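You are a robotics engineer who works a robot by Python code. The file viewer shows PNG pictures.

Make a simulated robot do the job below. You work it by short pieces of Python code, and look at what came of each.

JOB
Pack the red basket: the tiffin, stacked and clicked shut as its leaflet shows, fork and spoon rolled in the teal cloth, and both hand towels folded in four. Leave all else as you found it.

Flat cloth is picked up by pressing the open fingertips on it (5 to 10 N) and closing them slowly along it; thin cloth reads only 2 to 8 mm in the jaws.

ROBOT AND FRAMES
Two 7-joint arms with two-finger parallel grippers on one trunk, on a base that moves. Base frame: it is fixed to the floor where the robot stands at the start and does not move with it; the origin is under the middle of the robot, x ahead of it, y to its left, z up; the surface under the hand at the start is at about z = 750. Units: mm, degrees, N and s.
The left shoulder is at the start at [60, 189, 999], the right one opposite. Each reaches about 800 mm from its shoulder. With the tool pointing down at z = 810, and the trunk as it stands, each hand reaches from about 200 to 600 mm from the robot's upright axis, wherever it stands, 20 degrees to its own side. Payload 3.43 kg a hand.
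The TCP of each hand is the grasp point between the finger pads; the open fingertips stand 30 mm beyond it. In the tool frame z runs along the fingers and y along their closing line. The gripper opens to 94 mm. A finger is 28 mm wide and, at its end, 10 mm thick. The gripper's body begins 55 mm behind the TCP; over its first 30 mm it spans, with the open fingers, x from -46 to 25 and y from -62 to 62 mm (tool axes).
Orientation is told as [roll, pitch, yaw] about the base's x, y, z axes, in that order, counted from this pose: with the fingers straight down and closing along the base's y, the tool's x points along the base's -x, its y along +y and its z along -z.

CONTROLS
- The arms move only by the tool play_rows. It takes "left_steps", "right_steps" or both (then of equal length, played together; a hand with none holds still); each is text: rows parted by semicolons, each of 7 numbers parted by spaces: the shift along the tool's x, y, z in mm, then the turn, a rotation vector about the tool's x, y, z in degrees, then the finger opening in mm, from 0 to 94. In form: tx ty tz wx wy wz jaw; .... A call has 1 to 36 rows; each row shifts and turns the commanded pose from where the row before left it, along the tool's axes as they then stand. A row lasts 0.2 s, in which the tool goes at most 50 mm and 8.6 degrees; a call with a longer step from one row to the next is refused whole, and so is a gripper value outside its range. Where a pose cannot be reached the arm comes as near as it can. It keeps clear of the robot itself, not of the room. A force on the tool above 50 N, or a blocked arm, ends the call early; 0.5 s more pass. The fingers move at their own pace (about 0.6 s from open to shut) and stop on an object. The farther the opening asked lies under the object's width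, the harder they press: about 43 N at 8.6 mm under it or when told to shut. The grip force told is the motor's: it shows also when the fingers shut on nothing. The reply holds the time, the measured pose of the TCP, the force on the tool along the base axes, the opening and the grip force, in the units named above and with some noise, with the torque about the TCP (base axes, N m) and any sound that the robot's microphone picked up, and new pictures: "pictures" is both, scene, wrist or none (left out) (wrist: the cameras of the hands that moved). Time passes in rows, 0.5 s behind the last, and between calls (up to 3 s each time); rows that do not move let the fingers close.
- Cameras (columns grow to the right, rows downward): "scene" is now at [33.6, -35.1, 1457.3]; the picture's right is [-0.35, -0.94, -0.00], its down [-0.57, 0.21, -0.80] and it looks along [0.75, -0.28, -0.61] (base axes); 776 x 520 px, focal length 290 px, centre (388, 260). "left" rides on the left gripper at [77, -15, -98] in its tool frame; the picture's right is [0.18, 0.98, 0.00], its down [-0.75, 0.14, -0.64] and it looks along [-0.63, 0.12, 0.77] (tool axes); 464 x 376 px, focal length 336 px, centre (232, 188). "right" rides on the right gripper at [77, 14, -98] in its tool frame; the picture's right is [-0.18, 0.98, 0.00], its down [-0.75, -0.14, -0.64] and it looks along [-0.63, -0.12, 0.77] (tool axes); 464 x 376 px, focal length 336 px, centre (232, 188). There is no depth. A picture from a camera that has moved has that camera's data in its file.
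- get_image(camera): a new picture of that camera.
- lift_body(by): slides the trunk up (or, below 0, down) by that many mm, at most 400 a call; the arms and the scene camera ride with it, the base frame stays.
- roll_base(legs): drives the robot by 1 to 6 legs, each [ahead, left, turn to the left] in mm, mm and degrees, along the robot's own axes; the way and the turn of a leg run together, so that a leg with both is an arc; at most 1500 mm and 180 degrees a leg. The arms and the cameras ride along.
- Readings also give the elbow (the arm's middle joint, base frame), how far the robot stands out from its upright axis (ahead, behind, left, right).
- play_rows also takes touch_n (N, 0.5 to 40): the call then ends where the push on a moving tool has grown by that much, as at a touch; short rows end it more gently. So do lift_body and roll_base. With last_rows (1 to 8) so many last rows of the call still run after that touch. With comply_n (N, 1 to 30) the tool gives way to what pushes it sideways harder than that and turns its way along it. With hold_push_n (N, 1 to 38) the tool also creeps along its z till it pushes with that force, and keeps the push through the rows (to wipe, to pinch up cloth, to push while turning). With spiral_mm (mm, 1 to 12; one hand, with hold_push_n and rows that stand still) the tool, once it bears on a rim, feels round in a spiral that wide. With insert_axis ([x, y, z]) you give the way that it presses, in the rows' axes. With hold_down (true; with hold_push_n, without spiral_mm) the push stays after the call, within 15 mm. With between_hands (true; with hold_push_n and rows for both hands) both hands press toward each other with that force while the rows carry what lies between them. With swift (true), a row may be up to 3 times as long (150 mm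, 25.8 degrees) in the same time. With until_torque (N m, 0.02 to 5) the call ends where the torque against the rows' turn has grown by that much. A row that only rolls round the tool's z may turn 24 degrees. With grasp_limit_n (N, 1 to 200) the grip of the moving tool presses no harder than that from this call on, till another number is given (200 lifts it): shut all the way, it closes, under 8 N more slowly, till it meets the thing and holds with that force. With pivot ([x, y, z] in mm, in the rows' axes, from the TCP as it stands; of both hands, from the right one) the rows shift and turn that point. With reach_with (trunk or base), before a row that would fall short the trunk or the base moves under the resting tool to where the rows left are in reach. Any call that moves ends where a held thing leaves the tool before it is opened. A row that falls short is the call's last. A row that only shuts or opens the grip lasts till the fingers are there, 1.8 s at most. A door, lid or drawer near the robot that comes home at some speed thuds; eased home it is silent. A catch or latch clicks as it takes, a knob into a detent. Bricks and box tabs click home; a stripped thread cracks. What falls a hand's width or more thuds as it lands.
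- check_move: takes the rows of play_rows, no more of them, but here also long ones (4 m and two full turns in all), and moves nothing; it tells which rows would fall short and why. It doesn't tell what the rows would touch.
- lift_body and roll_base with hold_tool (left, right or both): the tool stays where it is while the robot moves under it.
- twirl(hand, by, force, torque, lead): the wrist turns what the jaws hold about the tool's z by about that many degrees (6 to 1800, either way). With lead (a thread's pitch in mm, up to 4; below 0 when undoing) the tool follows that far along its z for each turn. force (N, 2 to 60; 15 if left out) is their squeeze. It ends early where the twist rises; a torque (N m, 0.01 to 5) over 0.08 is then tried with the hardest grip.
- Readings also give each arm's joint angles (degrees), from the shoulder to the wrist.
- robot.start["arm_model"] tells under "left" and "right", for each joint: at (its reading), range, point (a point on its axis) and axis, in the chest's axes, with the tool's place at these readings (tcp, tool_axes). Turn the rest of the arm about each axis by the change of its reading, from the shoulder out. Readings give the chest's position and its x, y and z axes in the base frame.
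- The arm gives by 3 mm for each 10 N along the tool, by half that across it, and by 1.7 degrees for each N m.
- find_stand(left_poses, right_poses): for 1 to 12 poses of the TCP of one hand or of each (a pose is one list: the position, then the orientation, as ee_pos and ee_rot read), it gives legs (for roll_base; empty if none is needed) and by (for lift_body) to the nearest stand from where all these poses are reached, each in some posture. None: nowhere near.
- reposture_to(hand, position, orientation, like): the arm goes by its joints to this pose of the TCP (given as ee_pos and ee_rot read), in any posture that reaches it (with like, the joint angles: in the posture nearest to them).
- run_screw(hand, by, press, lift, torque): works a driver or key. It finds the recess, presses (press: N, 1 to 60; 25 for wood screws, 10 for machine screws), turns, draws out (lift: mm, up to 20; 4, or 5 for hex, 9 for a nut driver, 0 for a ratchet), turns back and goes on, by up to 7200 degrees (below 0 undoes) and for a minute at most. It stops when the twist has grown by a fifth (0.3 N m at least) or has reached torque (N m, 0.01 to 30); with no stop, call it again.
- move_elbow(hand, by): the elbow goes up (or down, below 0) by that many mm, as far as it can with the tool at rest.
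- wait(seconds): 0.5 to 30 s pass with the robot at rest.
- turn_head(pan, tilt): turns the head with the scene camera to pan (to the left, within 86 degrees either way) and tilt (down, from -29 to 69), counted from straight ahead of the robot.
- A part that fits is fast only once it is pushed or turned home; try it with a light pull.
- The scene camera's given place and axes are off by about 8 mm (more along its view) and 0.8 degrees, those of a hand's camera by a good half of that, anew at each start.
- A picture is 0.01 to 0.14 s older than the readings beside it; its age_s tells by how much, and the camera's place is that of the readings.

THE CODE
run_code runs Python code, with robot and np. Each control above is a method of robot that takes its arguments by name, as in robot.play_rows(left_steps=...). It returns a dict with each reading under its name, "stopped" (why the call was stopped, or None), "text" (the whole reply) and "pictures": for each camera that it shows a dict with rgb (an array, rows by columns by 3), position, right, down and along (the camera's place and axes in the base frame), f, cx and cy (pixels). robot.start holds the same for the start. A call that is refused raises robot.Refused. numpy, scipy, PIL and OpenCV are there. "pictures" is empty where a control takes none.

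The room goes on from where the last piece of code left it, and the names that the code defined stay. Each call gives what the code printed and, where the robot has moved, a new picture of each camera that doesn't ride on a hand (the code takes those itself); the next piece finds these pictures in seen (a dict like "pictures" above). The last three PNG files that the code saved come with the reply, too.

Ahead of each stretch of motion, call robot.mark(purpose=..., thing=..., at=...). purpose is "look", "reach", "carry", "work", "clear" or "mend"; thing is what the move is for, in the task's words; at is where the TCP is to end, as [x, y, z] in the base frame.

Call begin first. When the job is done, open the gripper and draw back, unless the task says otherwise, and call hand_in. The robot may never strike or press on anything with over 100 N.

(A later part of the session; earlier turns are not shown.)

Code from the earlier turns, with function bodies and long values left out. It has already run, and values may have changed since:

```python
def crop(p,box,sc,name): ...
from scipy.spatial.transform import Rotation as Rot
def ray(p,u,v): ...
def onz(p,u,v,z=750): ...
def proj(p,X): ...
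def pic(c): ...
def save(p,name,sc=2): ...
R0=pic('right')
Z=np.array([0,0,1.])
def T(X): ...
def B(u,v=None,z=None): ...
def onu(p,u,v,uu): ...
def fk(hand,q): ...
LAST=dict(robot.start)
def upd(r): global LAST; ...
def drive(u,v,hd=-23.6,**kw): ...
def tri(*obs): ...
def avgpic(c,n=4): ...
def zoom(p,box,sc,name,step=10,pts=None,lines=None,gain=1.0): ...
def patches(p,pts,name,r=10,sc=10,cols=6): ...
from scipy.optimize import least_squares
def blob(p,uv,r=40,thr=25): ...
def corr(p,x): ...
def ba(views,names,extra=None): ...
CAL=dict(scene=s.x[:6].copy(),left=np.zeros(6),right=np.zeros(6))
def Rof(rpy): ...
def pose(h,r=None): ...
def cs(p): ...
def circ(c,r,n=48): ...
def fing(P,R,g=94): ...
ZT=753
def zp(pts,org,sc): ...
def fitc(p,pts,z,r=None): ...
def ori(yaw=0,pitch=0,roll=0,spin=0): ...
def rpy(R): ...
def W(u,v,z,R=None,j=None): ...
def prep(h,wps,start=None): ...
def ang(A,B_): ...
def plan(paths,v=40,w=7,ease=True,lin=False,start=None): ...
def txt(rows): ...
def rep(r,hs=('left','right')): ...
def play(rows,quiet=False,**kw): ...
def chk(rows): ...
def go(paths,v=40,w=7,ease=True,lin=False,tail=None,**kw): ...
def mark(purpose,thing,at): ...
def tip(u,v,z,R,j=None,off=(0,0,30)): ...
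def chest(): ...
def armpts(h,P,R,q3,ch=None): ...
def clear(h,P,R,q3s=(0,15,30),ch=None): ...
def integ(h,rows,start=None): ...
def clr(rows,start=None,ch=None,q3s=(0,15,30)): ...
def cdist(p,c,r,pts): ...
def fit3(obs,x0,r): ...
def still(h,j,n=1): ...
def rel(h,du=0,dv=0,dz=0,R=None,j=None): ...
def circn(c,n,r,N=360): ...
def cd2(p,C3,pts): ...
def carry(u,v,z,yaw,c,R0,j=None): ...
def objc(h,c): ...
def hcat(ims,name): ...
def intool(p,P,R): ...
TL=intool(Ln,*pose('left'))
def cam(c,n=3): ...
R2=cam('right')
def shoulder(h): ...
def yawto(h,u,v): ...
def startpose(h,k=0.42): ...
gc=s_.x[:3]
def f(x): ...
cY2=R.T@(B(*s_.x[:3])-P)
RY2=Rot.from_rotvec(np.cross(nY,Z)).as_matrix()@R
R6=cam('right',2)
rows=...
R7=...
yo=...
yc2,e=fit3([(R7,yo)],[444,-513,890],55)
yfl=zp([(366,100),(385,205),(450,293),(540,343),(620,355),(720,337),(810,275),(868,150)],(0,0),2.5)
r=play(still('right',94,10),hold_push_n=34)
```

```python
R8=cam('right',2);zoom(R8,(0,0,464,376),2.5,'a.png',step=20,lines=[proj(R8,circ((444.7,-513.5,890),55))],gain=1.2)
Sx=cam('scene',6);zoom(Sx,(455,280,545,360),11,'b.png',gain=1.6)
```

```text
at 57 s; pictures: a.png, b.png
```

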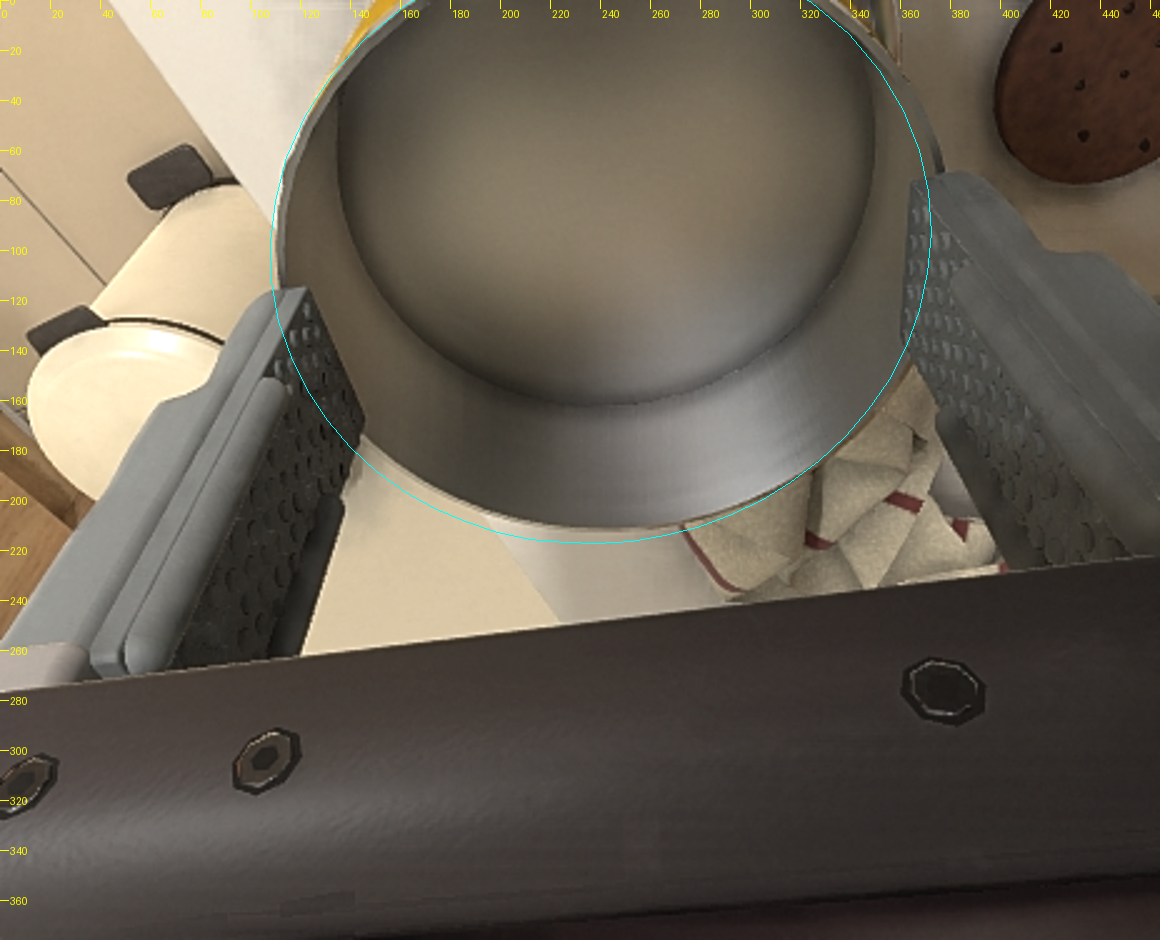

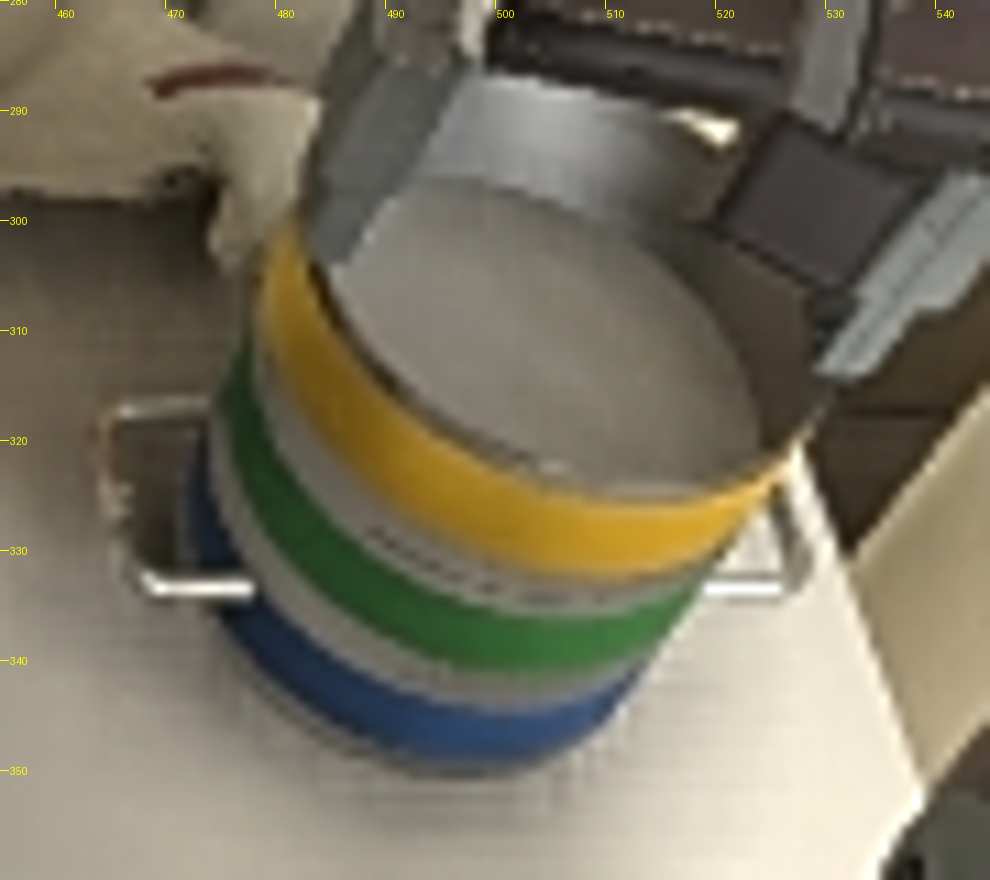

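```python
def fittilt(p,rim,fl,x0):
    def f(x):
        n=B(x[3]/57.3,x[4]/57.3,1);n/=np.linalg.norm(n);c=B(*x[:3])
        return np.r_[cd2(p,circn(c,n,55),rim),cd2(p,circn(c-n*x[5],n,53.5),fl)]
    s_=least_squares(f,np.r_[x0,0.1,0.1,44],diff_step=1e-4,x_scale=1);print(s_.x,s_.fun);return s_.x
fittilt(R7,yo,yfl,[444,-513,890])
yo8=zp([(400,3),(335,65),(290,150),(275,250),(380,450),(480,508),(590,528),(680,522),(780,483),(860,425),(943,160),(905,75),(850,10)],(0,0),2.5)
yf8=zp([(337,150),(365,265),(430,345),(520,394),(600,406),(720,378),(815,305),(870,190),(874,90)],(0,0),2.5)
fittilt(R8,yo8,yf8,[444,-513,890])
go2=zp([(215,190),(222,260),(262,345),(400,418),(520,427),(650,385),(735,290),(750,140),(700,35)],(0,0),2)
zoom(R2,(90,0,400,230),4,'a.png',step=20,lines=[proj(R2,circ((445,-513.4,845),55))],gain=1.2)
```

```text
[ 443.9 -513.7  891.4    4.    -5.    40.6] [ 0.3 -0.   0.8 -0.8 -2.7 -0.5  1.3  0.5  0.7  0.7  0.6 -1.1  0.7  0.2  0.3  0.5  0.5 -0.7 -1.4  0.2]
[ 443.5 -511.8  891.     2.8   -3.5   39.5] [ 0.3 -0.2  0.1 -0.2  0.3 -0.4 -0.1 -0.7  0.6  0.5 -0.   0.5 -0.3  0.2  0.2  0.1 -0.3 -0.3  0.2  0.2  0.4 -1. ]
at 57 s; pictures: a.png
```

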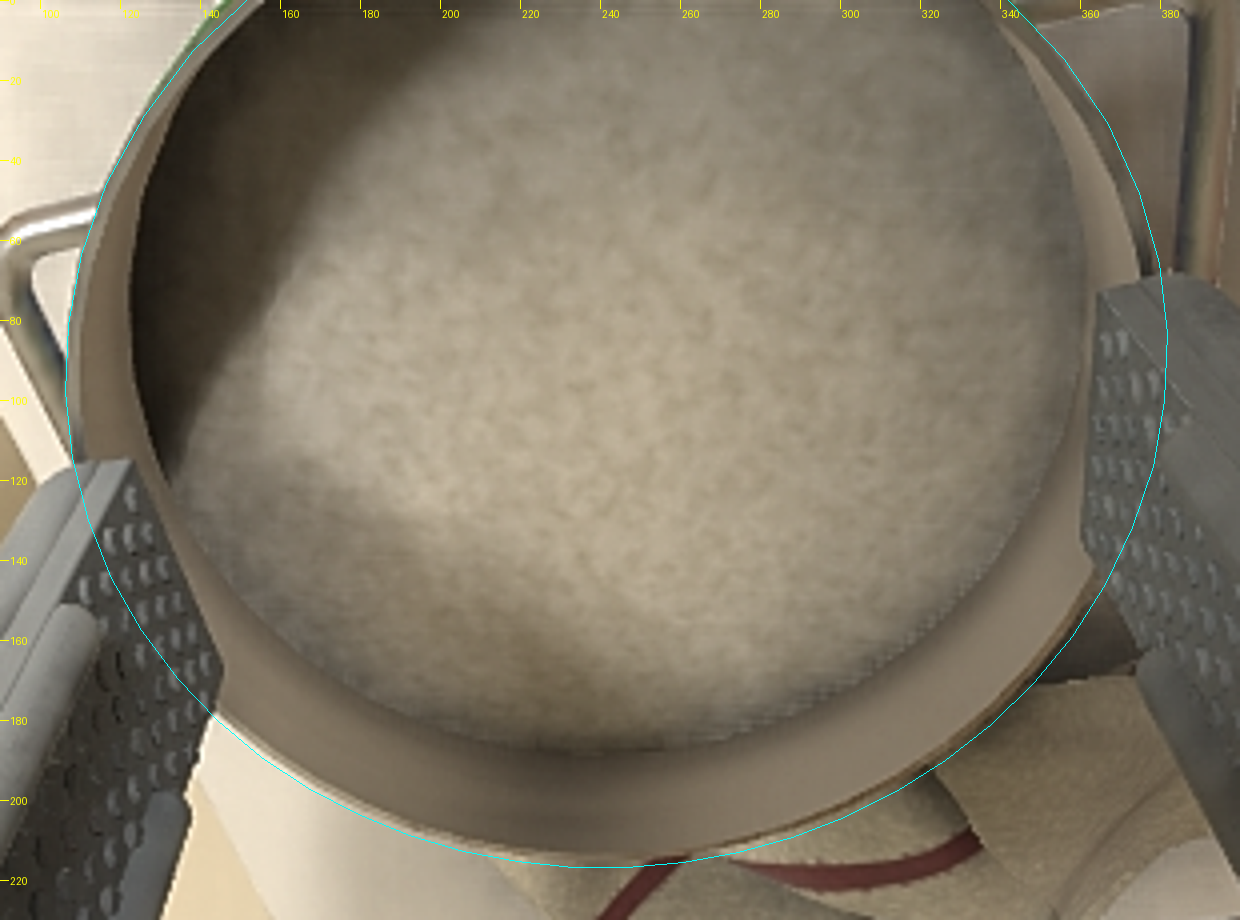

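```python
mark('mend','yellow tiffin tier',(445.5,-517,920))
r=go({'right':[rel('right',0,0,10.5)]},v=6,ease=False,quiet=True);rep(r,['right'])
P,R=pose('right');d=R.T@B(3.5,-4.5,0)/5
r=play({'right':[[d[0],d[1],0,0,0,0,94]]*5+[[0]*6+[94]]*2},hold_push_n=7)
R9=cam('right',2);zoom(R9,(0,0,464,376),2.5,'a.png',step=20,lines=[proj(R9,circ((444.7,-513.5,889),55))],gain=1.2)
Sx=cam('scene',6);zoom(Sx,(455,280,545,360),11,'b.png',gain=1.6)
```

```text
right uvz [ 442.2 -512.3  925.1] rot [  1.4   0.1 -12. ] F [-2.4 -0.3 10.8] Tq [0.52, 0.08, 0.11] gap 94.1 grip 0.0 q [14.1, 20.7, -7.2, 122.6, 2.0, 44.0, -3.5] elb [ 235.1 -465.9 1300.9]
  >> right joints allow a turn about the tool's z of: [170.0, -170.0]
right uvz [ 446.5 -516.   925.4] rot [  1.    0.  -12.1] F [0.  2.  4.2] Tq [0.24, 0.02, 0.02] gap 94.1 grip 0.1 q [14.3, 21.3, -7.3, 121.7, 1.5, 44.3, -3.2] elb [ 238.1 -467.8 1300. ]
  >> left_mean force: [-0.13, 0.23, 0.03]
  >> right_mean force: [-0.18, 2.44, 6.4]
  >> right joints allow a turn about the tool's z of: [170.0, -170.0]
at 60 s; pictures: scene, a.png, b.png
```

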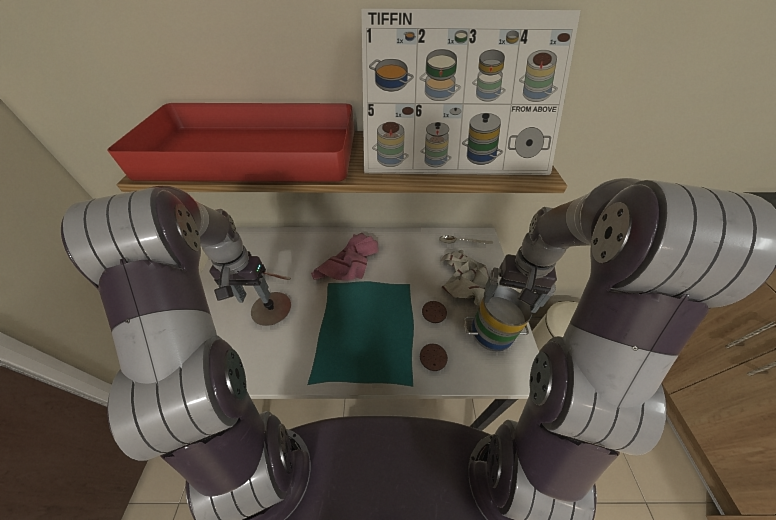

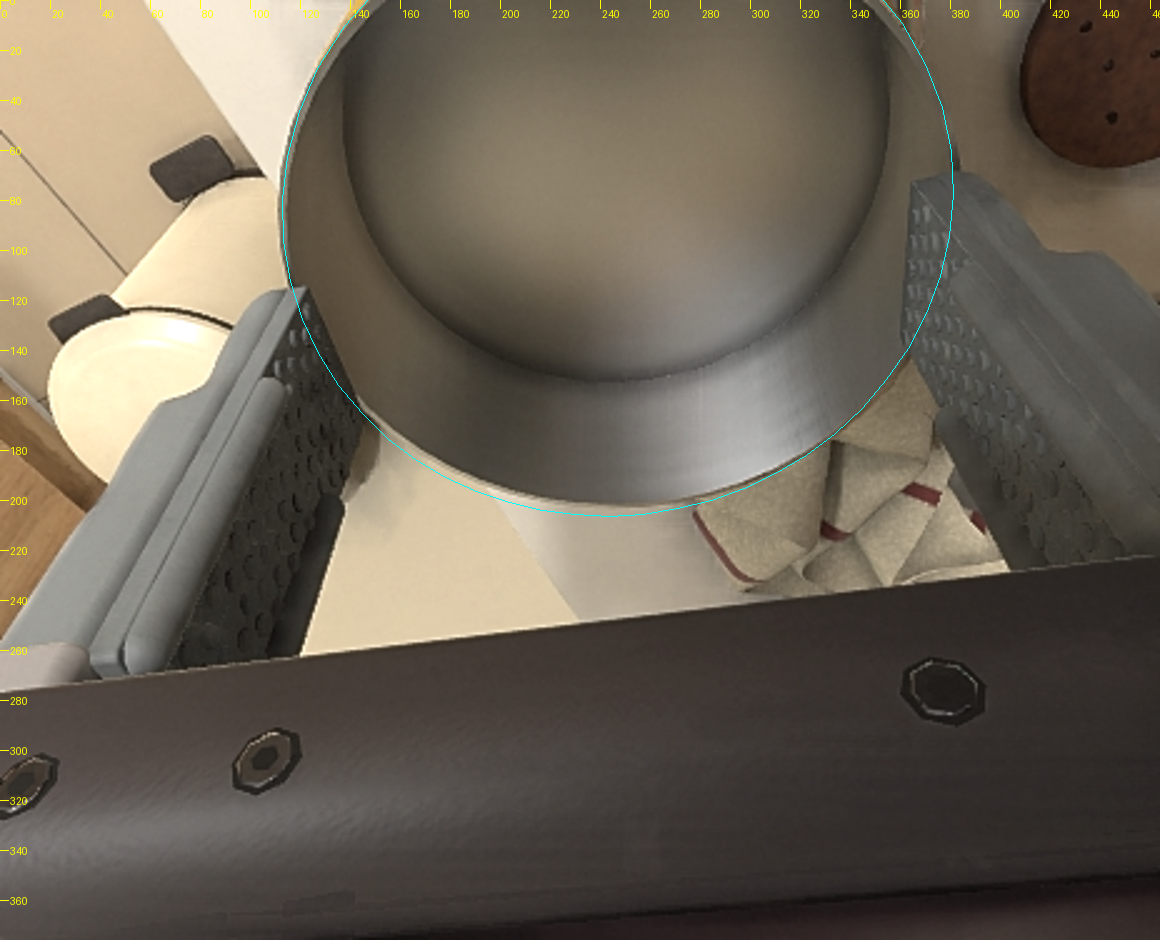

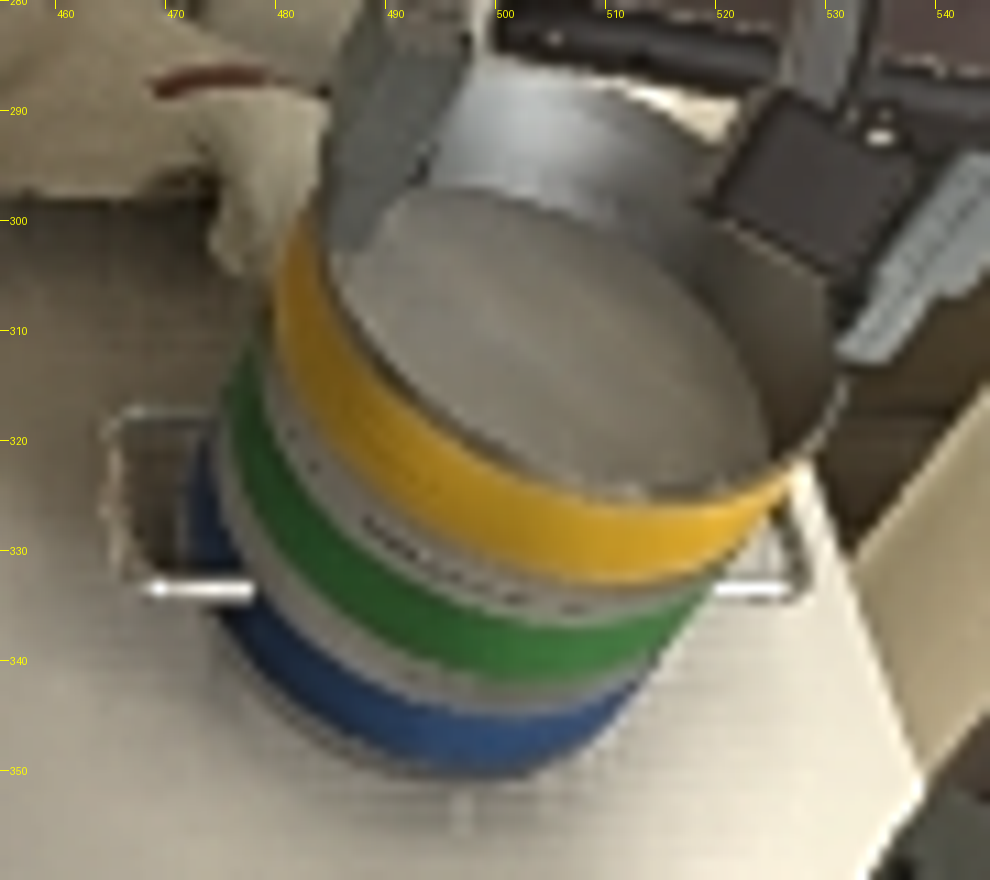

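```python
yo9=zp([(362,3),(305,90),(278,200),(290,280),(365,403),(460,468),(600,503),(690,499),(780,468),(860,414),(958,160),(935,75),(893,3)],(0,0),2.5)
yf9=zp([(343,110),(365,225),(430,312),(520,365),(620,381),(730,358),(820,290),(878,190),(889,80)],(0,0),2.5)
fittilt(R9,yo9,yf9,[444,-513,890])
gr2=zp([(236,5),(130,130),(75,270),(68,400),(220,712),(400,822),(600,858),(800,835),(950,755),(1070,630),(1150,250),(1100,115),(1035,25)],(90,0),4)
grice2=zp([(135,280),(145,400),(210,560),(350,690),(580,752),(800,720),(950,620),(1060,450),(1080,250)],(90,0),4)
fittilt(R2,gr2,grice2,[444,-513,845])
Lx=cam('left',3)
print(proj(Lx,B(444,-513,845)))
```

```text
[ 444.5 -513.7  890.4    3.8   -3.9   39.4] [ 0.3  0.5 -0.6 -0.2  0.5  1.   0.4 -0.9 -0.7 -0.5  1.   0.5 -1.2 -0.5 -0.5  0.2  0.5  0.4 -0.7  0.1  0.1  0.2]
[ 444.8 -513.7  843.7   -0.7   -0.7   19.4] [ 0.9 -0.3 -0.7 -0.2  0.3  0.8  1.2 -1.2 -0.7  0.1  0.2 -0.3 -0.6  0.1  0.4 -0.7 -0.6  1.3 -0.6 -0.5 -0.1  1.5]
[-2534.8  -483. ]
at 60 s; pictures: none, as the robot has not moved
```

```python
Rv=ori(-12)
mark('mend','yellow tiffin tier',(442,-511.8,921))
r=go({'right':[rel('right',0,0,6,Rv,90),W(442.5,-512,928,Rv,72),W(442,-511.8,909,Rv,72)]},v=[6,4,8],ease=False,lin=True)
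r=play({'right':[[0]*6+[78],[0]*6+[83],[0]*6+[88],[0]*6+[88]]})
R10=cam('right',2);zoom(R10,(0,0,464,376),2.5,'a.png',step=20,gain=1.2)
```

```text
right uvz [ 441.4 -512.9  906.9] rot [ -1.   -0.1 -12.1] F [-0.1  0.3  0.1] Tq [-0.04, -0.02, 0.01] gap 71.0 grip 0.1 q [12.7, 21.6, -5.5, 123.8, -1.5, 40.0, 0.6] elb [ 243.7 -465.4 1297. ]
  >> right joints allow a turn about the tool's z of: [170.0, -170.0]
right uvz [ 441.5 -512.6  906.8] rot [ -0.9  -0.4 -12.1] F [-0.6  0.4 -0.7] Tq [-0.05, 0.01, 0.01] gap 82.2 grip 0.1 q [12.7, 21.4, -5.4, 123.9, -1.4, 39.6, 0.4] elb [ 243.7 -465.4 1297. ]
  >> left_mean force: [0.26, 0.01, 0.04]
  >> right_mean force: [-0.41, 0.47, -0.63]
  >> right joints allow a turn about the tool's z of: [170.0, -170.0]
at 68 s; pictures: scene, a.png
```

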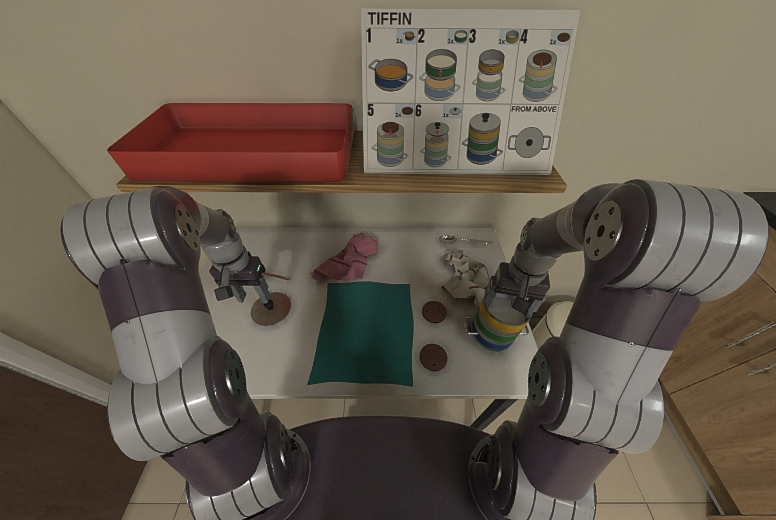

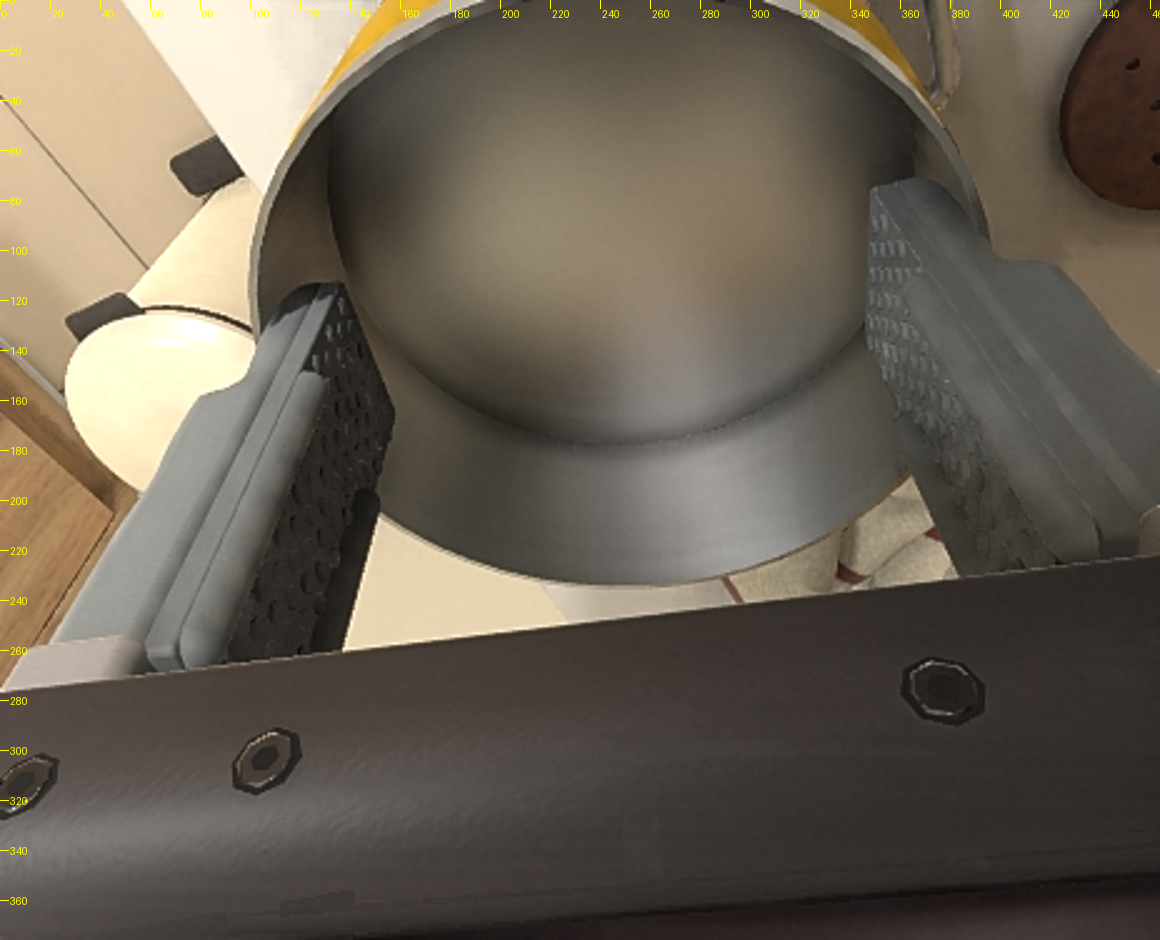

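```python
r=go({'right':[W(442,-512.5,918,Rv,92)]},v=5,ease=False,tail=[None,None])
R11=cam('right',3);P,R=pose('right');zoom(R11,(80,0,420,250),3.8,'a.png',step=20,gain=1.2)
Sx=cam('scene',6);zoom(Sx,(455,280,545,360),11,'b.png',gain=1.6)
```

```text
right uvz [ 442.1 -513.1  917.5] rot [  0.1   0.  -11.6] F [-0.1  0.1 -1.1] Tq [-0.01, -0.01, 0.01] gap 83.2 grip 0.0 q [13.4, 20.8, -6.1, 123.0, 0.2, 42.2, -1.9] elb [ 238.2 -465.3 1300.1]
  >> left_mean force: [0.25, 0.01, 0.03]
  >> right_mean force: [-0.19, 0.23, -0.95]
  >> right joints allow a turn about the tool's z of: [170.0, -170.0]
at 73 s; pictures: scene, a.png, b.png
```

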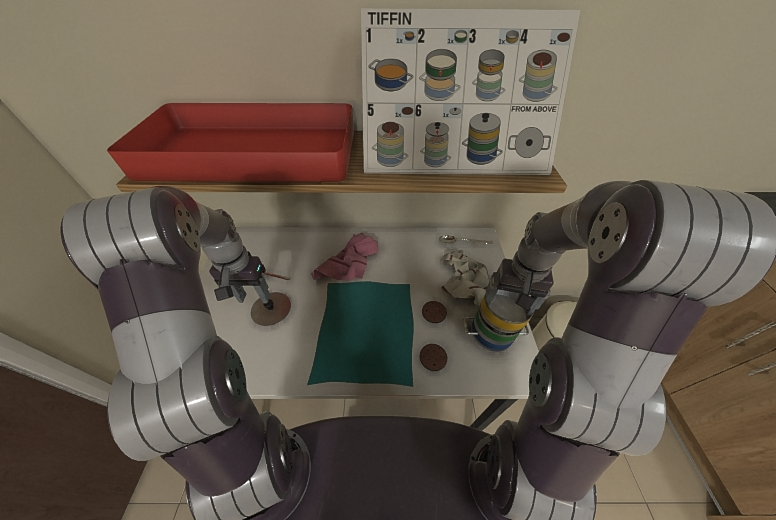

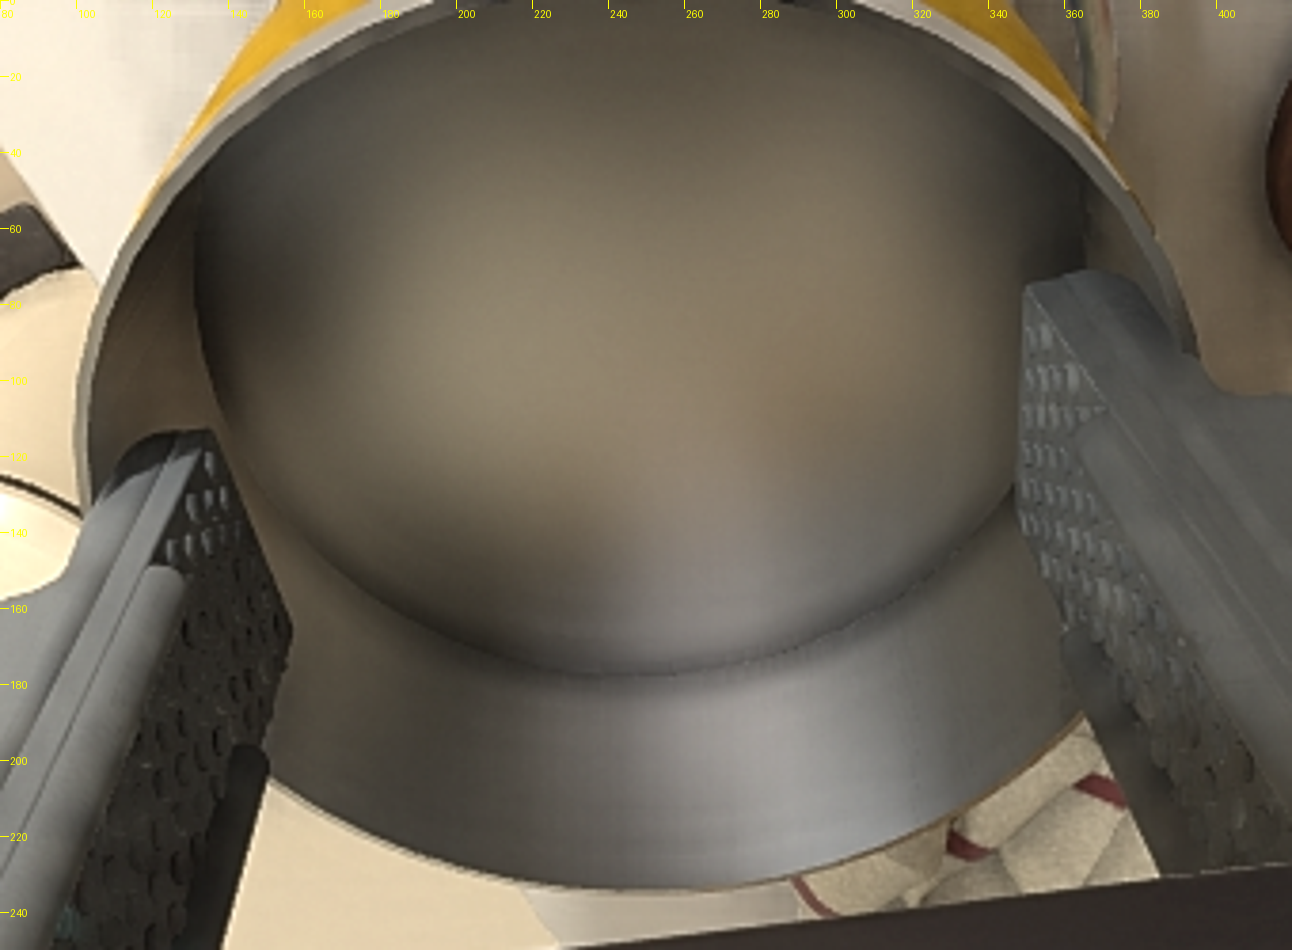

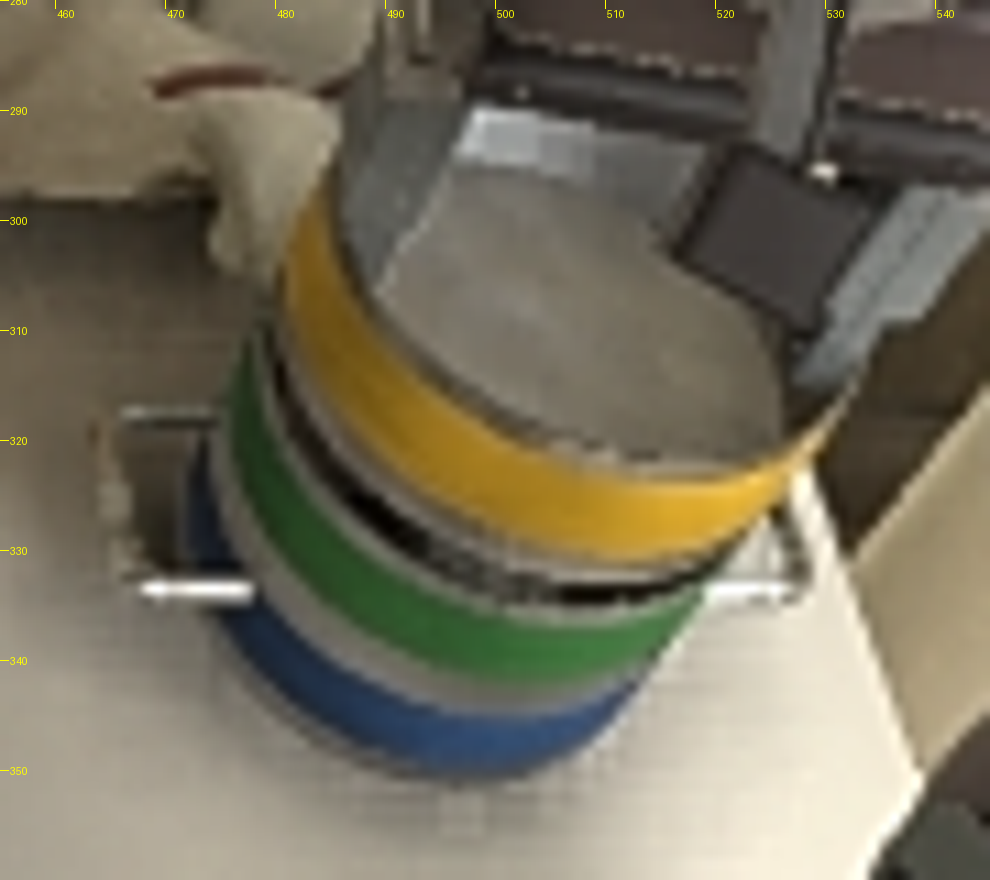

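```python
o=(80,0)
y11=zp([(430,3),(320,52),(200,143),(120,245),(80,370),(76,480),(272,783),(400,850),(540,884),(680,891),(820,873),(960,815),(1080,722),(1195,335),(1150,230),(1070,125),(970,50),(860,3)],o,3.8)
f11=zp([(194,270),(215,390),(310,545),(420,630),(540,672),(640,678),(780,656),(900,595),(1000,505),(1087,230)],o,3.8)
x=fittilt(R11,y11,f11,[442,-513,901])
print(T(P))
```

```text
[ 445.  -514.2  901.5    4.2   -4.1   39.7] [ 0.3  0.4  0.3 -0.7  0.1 -0.4  0.1  0.2  0.7  0.5 -0.8 -0.5  0.1  0.2  0.6 -0.4 -0.6 -0.   0.   0.5  0.4 -0.7 -0.9  0.  -0.   0.8  0.3 -0.4]
[ 442.1 -513.1  917.5]
at 73 s; pictures: none, as the robot has not moved
```

```python
cY3=R.T@(B(*x[:3])-P);n=B(4.5/57.3,-3.8/57.3,1);n/=np.linalg.norm(n)
RY3=Rot.from_rotvec(np.cross(n,Z)).as_matrix()@R
r=go({'right':[carry(444.8,-513.7,900,0,cY3,RY3)]},v=3,w=2.5,ease=False);print(objc('right',cY3))
r=go({'right':[carry(444.8,-513.7,882,0,cY3,RY3)]},v=2.5,ease=False,touch_n=4);print(objc('right',cY3))
Sx=cam('scene',6);zoom(Sx,(455,280,545,360),11,'b.png',gain=1.6)
```

```text
right uvz [ 441.7 -511.2  915.1] rot [ -2.7  -4.8 -11.5] F [-0.1  0.3 -0.8] Tq [-0.04, -0.01, 0.0] gap 83.5 grip 0.1 q [11.4, 18.0, -5.1, 126.9, -4.7, 35.4, 4.0] elb [ 228.  -459.2 1303.9]
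  >> right joints allow a turn about the tool's z of: [160.0, -170.0]
[ 445.7 -513.3  899.4]
right uvz [ 440.9 -511.4  904.9] rot [ -2.7  -5.2 -11.5] F [-0.2 -0.3  0.2] Tq [-0.03, -0.0, 0.02] gap 83.5 grip 0.1 q [11.5, 18.6, -4.0, 127.5, -4.9, 32.7, 4.2] elb [ 233.7 -459.9 1302. ]
  >> right joints allow a turn about the tool's z of: [160.0, -170.0]
  >> stopped in row 7 (right hand): the force on the tool changed by as much as was asked; the commanded pose now lies on the row's line, as far along as the tool got
STOPPED stopped in row 7 (right hand): the force on the tool changed by as much as was asked; the commanded pose now lies on the row's line, as far along as the tool got
[ 445.1 -513.6  889.3]
at 81 s; pictures: scene, b.png
```

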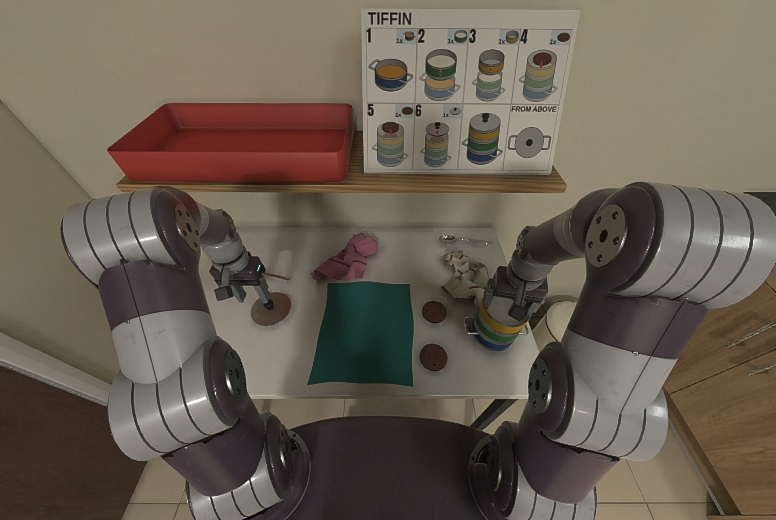

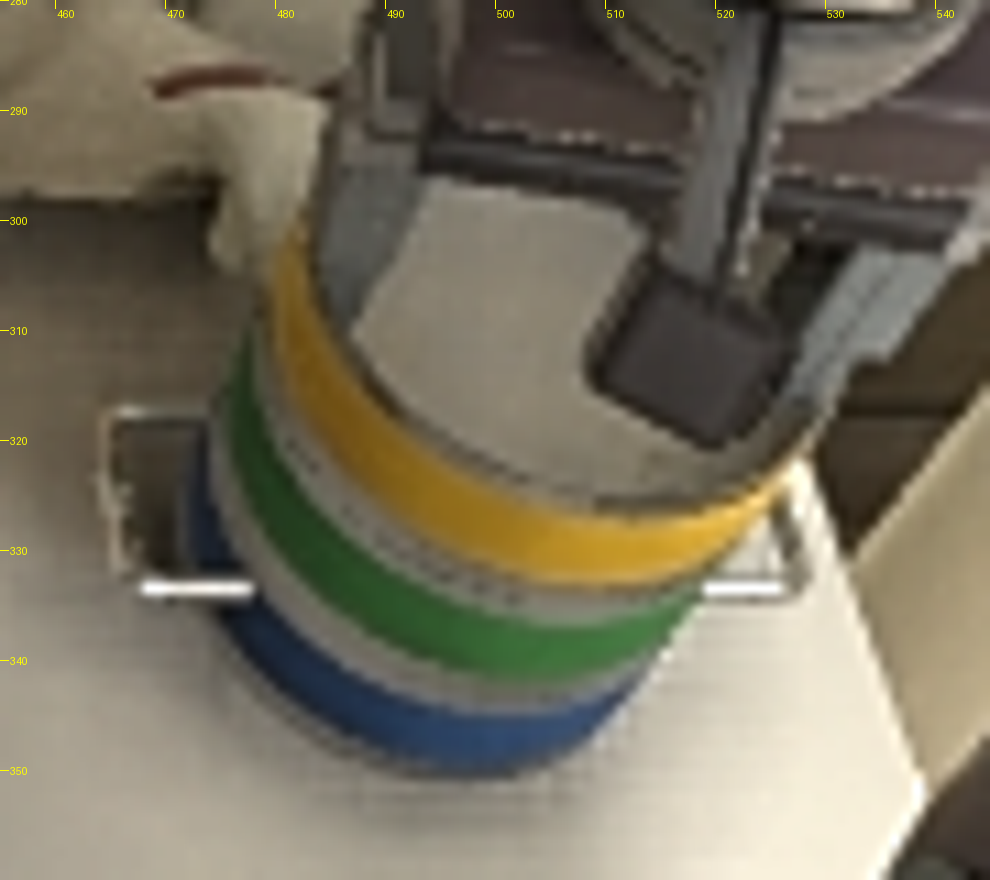

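```python
mark('work','yellow tiffin tier',(444.8,-513.7,877))
r=play(still('right',70,1),quiet=True)
r=go({'right':[W(444.8,-513.7,883,Rv,56)]},v=9,w=3)
r=play(still('right',56,10),hold_push_n=34)
```

```text
right uvz [ 444.6 -512.8  883.4] rot [  0.   -0.2 -12.1] F [0.1 0.  0.2] Tq [-0.02, 0.01, 0.02] gap 55.4 grip 0.1 q [13.2, 23.9, -3.3, 123.4, 0.1, 35.7, -1.2] elb [ 260.3 -470.4 1287.8]
  >> right joints allow a turn about the tool's z of: [170.0, -170.0]
right uvz [ 445.4 -513.7  878.4] rot [  0.2  -0.4 -12.1] F [-2.8 -3.2 34.4] Tq [0.17, 0.27, 0.04] gap 55.4 grip 0.1 q [13.5, 25.0, -2.7, 122.7, 0.4, 34.8, -1.7] elb [ 266.6 -472.8 1284. ]
  >> left_mean force: [-0.02, -0.11, 0.15]
  >> right_mean force: [-3.03, -1.58, 26.3]
  >> right joints allow a turn about the tool's z of: [170.0, -170.0]
  >> heard: snap
at 86 s; pictures: scene
```

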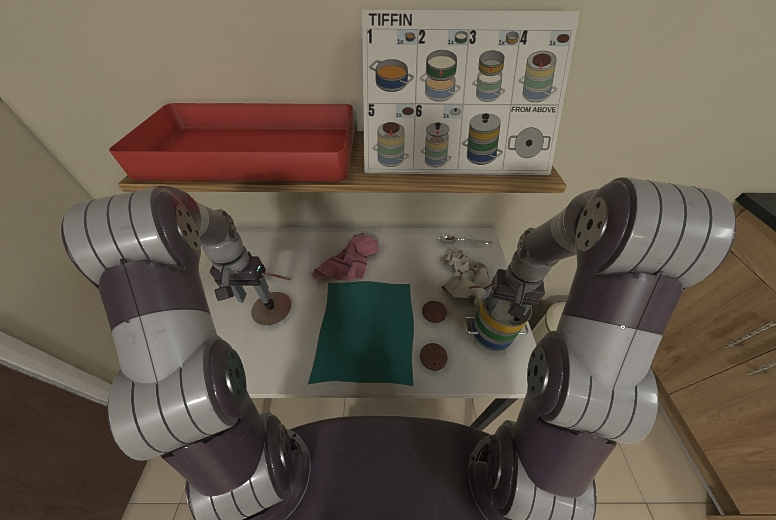

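```python
TLc=corr(TL,CAL['left'])
for q in [(519,254),(460,258),(450,280),(438,332),(405,335),(385,420),(337,553),(742,378),(783,392),(797,455),(847,618)]:
    o_,d=ray(TLc,q[0]/2.5,q[1]/2.5);X_=o_+d*(13.5-o_[0])/d[0];print(q,'thick %.1f  from tip %.1f'%(abs(X_[1])-12.3,30-X_[2]))
R0c=corr(R0,CAL['right'])
print(fitc(R0c,zp([(557,170),(590,85),(690,38),(770,80),(650,261),(580,230),(720,245)],(0,0),2),ZT+6),fitc(R0c,zp([(434,438),(460,392),(520,374),(575,392),(596,436),(570,479),(470,485)],(0,0),2),ZT+6))
```

```text
(519, 254) thick 0.7  from tip -0.2
(460, 258) thick 9.8  from tip 4.8
(450, 280) thick 10.5  from tip 12.4
(438, 332) thick 10.2  from tip 27.6
(405, 335) thick 14.4  from tip 29.7
(385, 420) thick 13.6  from tip 48.7
(337, 553) thick 14.3  from tip 70.6
(742, 378) thick 9.0  from tip 26.4
(783, 392) thick 14.8  from tip 28.3
(797, 455) thick 14.0  from tip 42.9
(847, 618) thick 14.1  from tip 70.2
(array([ 372.4, -351.6,   35.1]), 0.83) (array([ 500.8, -364. ,   35.5]), 0.8)
at 86 s; pictures: none, as the robot has not moved
```

```python
def go(paths,v=40,w=7,ease=True,lin=False,tail=None,k=None,check=False,**kw):
    st={h:startpose(h) for h in paths} if k else None
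    rows=plan(paths,v,w,ease,lin,start=st)
    if check:
        clr(rows,start=st);c=robot.check_move(**{h+'_steps':txt(x[:36]) for h,x in rows.items()})
        if 'every row' not in c['text']: print(c['text']);raise RuntimeError('short')
    if tail:
        for h in rows:
            t=tail[h] if isinstance(tail,dict) else tail
            rows[h]+=[[0]*6+[rows[h][-1][6] if j is None else j] for j in t]
    return play(rows,**kw)
Rc=ori(-50)
mark('reach','biscuit',(372,-352,785))
r=go({'right':[W(444.8,-513.7,928,Rv),W(425,-460,938,ori(-25),70),W(380,-370,900,ori(-45),86),W(370,-350,825,Rc,86)]},v=[25,35,40,30],k=1,check=True)
R12=cam('right',3);zoom(R12,(0,0,464,376),2.5,'a.png',step=20,lines=[proj(R12,circ((372.4,-351.6,759),35.5))],gain=1.2)
```

```text
right clear min 122 at row 1 of 10, end 203; wrist dist max 367
right uvz [ 396.1 -394.2  905.4] rot [ -0.5  -1.  -38.5] F [0.8 0.  0.5] Tq [0.18, 0.09, 0.02] gap 79.5 grip 0.0 q [-9.1, 11.9, -1.0, 133.2, -1.9, 35.5, 49.2] elb [ 207.7 -420.1 1310.2]
  >> right joints allow a turn about the tool's z of: [120.0, -220.0]
  >> stops so far: 1, the hardest at 79 N
  >> stopped in row 8 (right hand): the force on the tool passed its limit at 79 N (the readings are from after the stop); the commanded pose is now the measured one
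STOPPED stopped in row 8 (right hand): the force on the tool passed its limit at 79 N (the readings are from after the stop); the commanded pose is now the measured one
at 88 s; hardest force stop 79 N; pictures: scene, a.png
```

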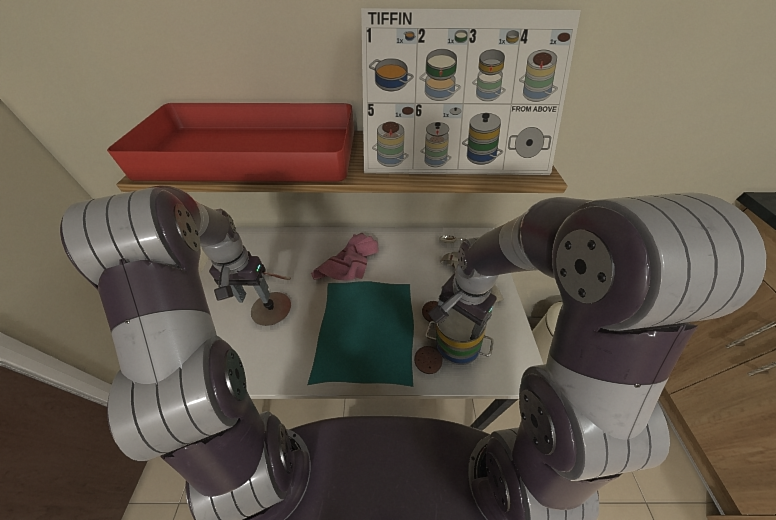

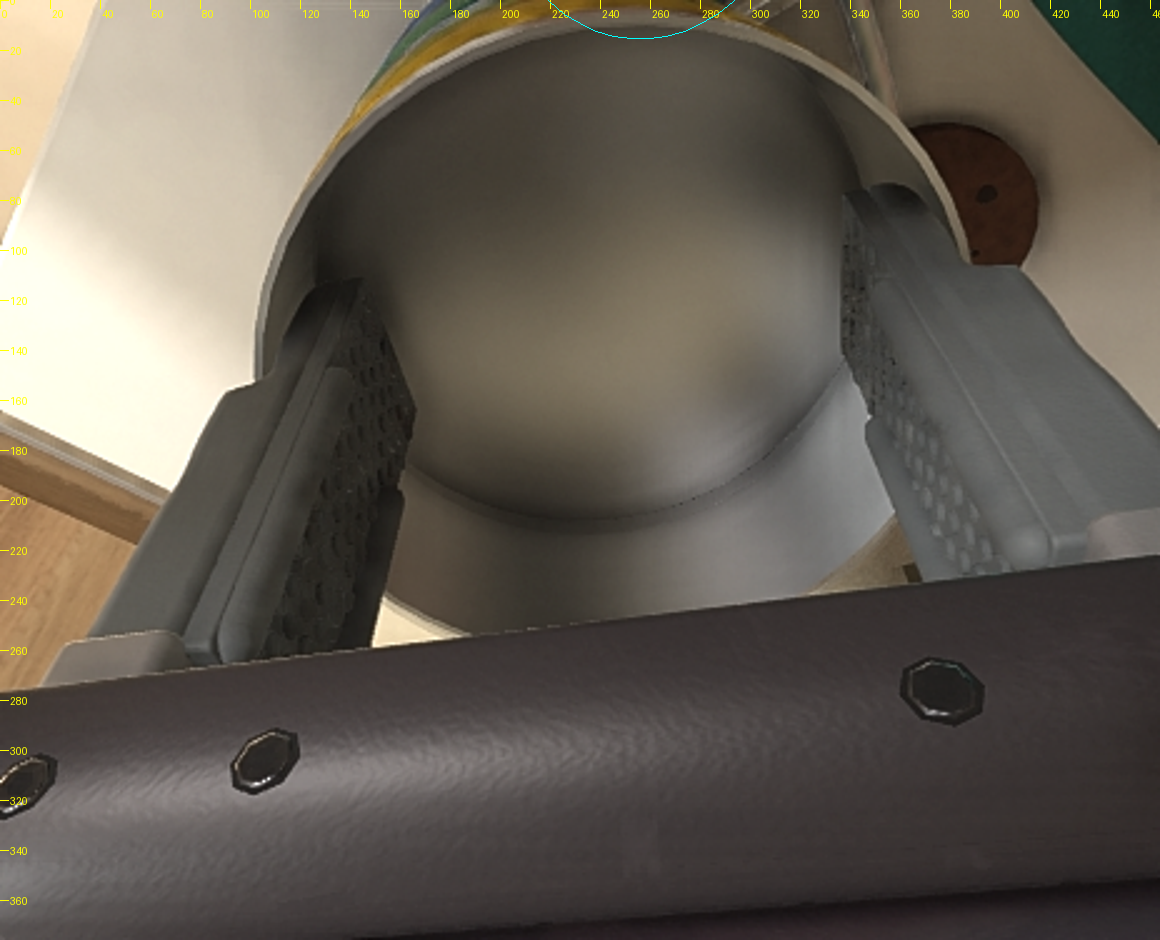

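```python
def startpose(h,k=0.42):
    P,R=pose(h);F=np.array(LAST[h+'_ft_force']);fz=F@R[:,2]
    return (P-k*fz*R[:,2] if fz<-4 else P),R
Sx=cam('scene',6);zoom(Sx,(395,275,515,385),9,'b.png',gain=1.7)
y12=zp([(540,27),(420,75),(330,165),(270,265),(254,360),(385,597),(460,636),(965,255),(925,160),(850,82),(750,35),(640,18)],(0,0),2.5)
f12=zp([(415,470),(490,508),(580,520),(680,505),(770,455),(835,375),(858,170),(825,90)],(0,0),2.5)
x=fittilt(R12,y12,f12,[396,-394,888])
```

```text
[ 402.  -399.4  893.3   -0.2    7.2   38.9] [-1.  -1.7  1.9  0.5  0.4 -0.4 -1.2  1.   0.7  0.1  0.5  0.2 -0.2 -0.1  0.7 -0.2 -0.4  0.5  0.7 -2.7]
at 88 s; pictures: b.png
```

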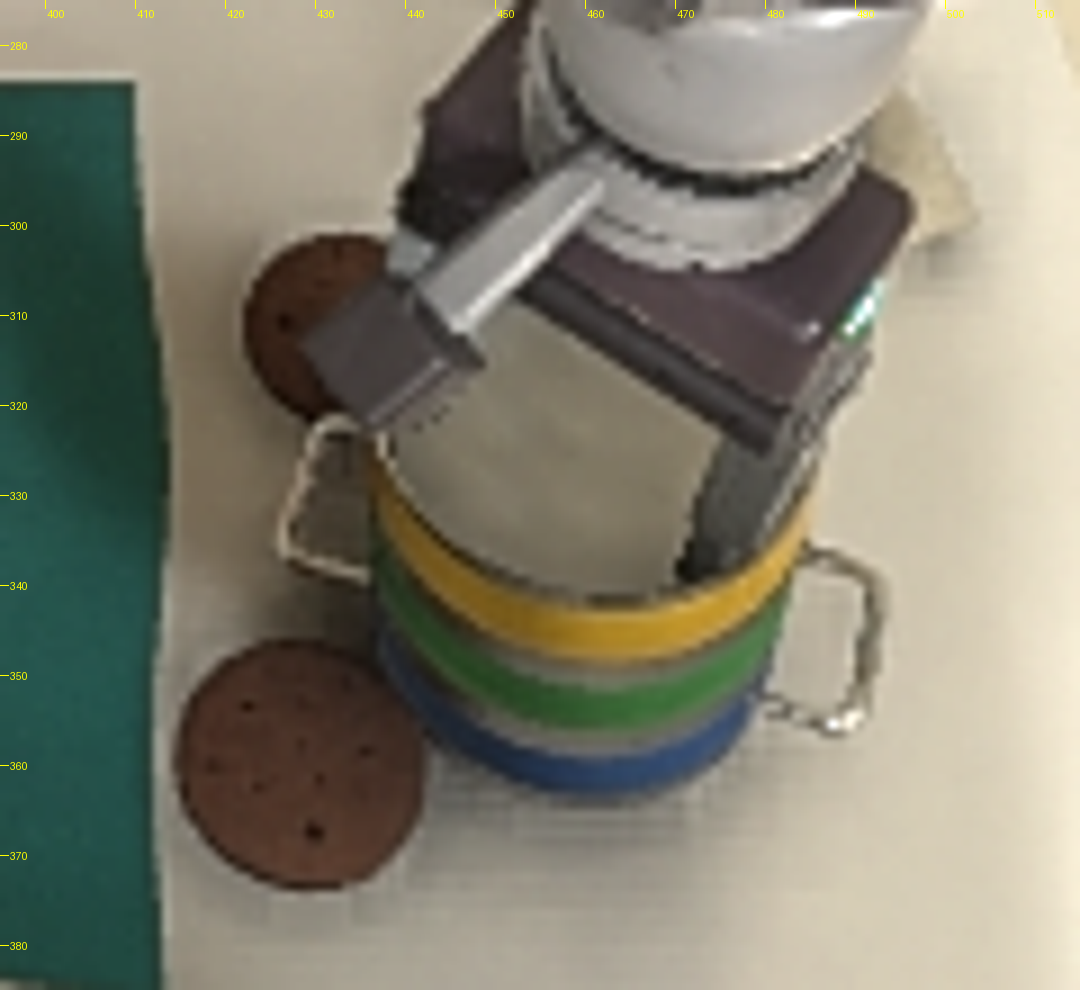

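```python
mark('mend','tiffin stack',(400,-415,900))
r=go({'right':[W(399,-407,903,ori(-38.5)),W(401,-416,899,ori(-38.5))]},v=3,ease=False,touch_n=8)
R13=cam('right',3);zoom(R13,(0,0,464,376),2.5,'a.png',step=20,lines=[proj(R13,circ((402,-416,888),55))],gain=1.2)
Sx=cam('scene',6);zoom(Sx,(395,275,515,385),9,'b.png',gain=1.7)
```

```text
right uvz [ 400.5 -410.1  904.8] rot [  1.8   0.2 -38.2] F [0.3 1.  1.8] Tq [0.4, -0.25, 0.01] gap 78.9 grip 0.0 q [-3.8, 12.2, -0.6, 132.9, 2.7, 34.5, 39.8] elb [ 211.1 -428.4 1310.1]
  >> right joints allow a turn about the tool's z of: [130.0, -210.0]
  >> stops so far: 1, the hardest at 79 N
  >> stopped in row 8 (right hand): the force on the tool changed by as much as was asked; the commanded pose now lies on the row's line, as far along as the tool got
STOPPED stopped in row 8 (right hand): the force on the tool changed by as much as was asked; the commanded pose now lies on the row's line, as far along as the tool got
at 95 s; pictures: scene, a.png, b.png
```

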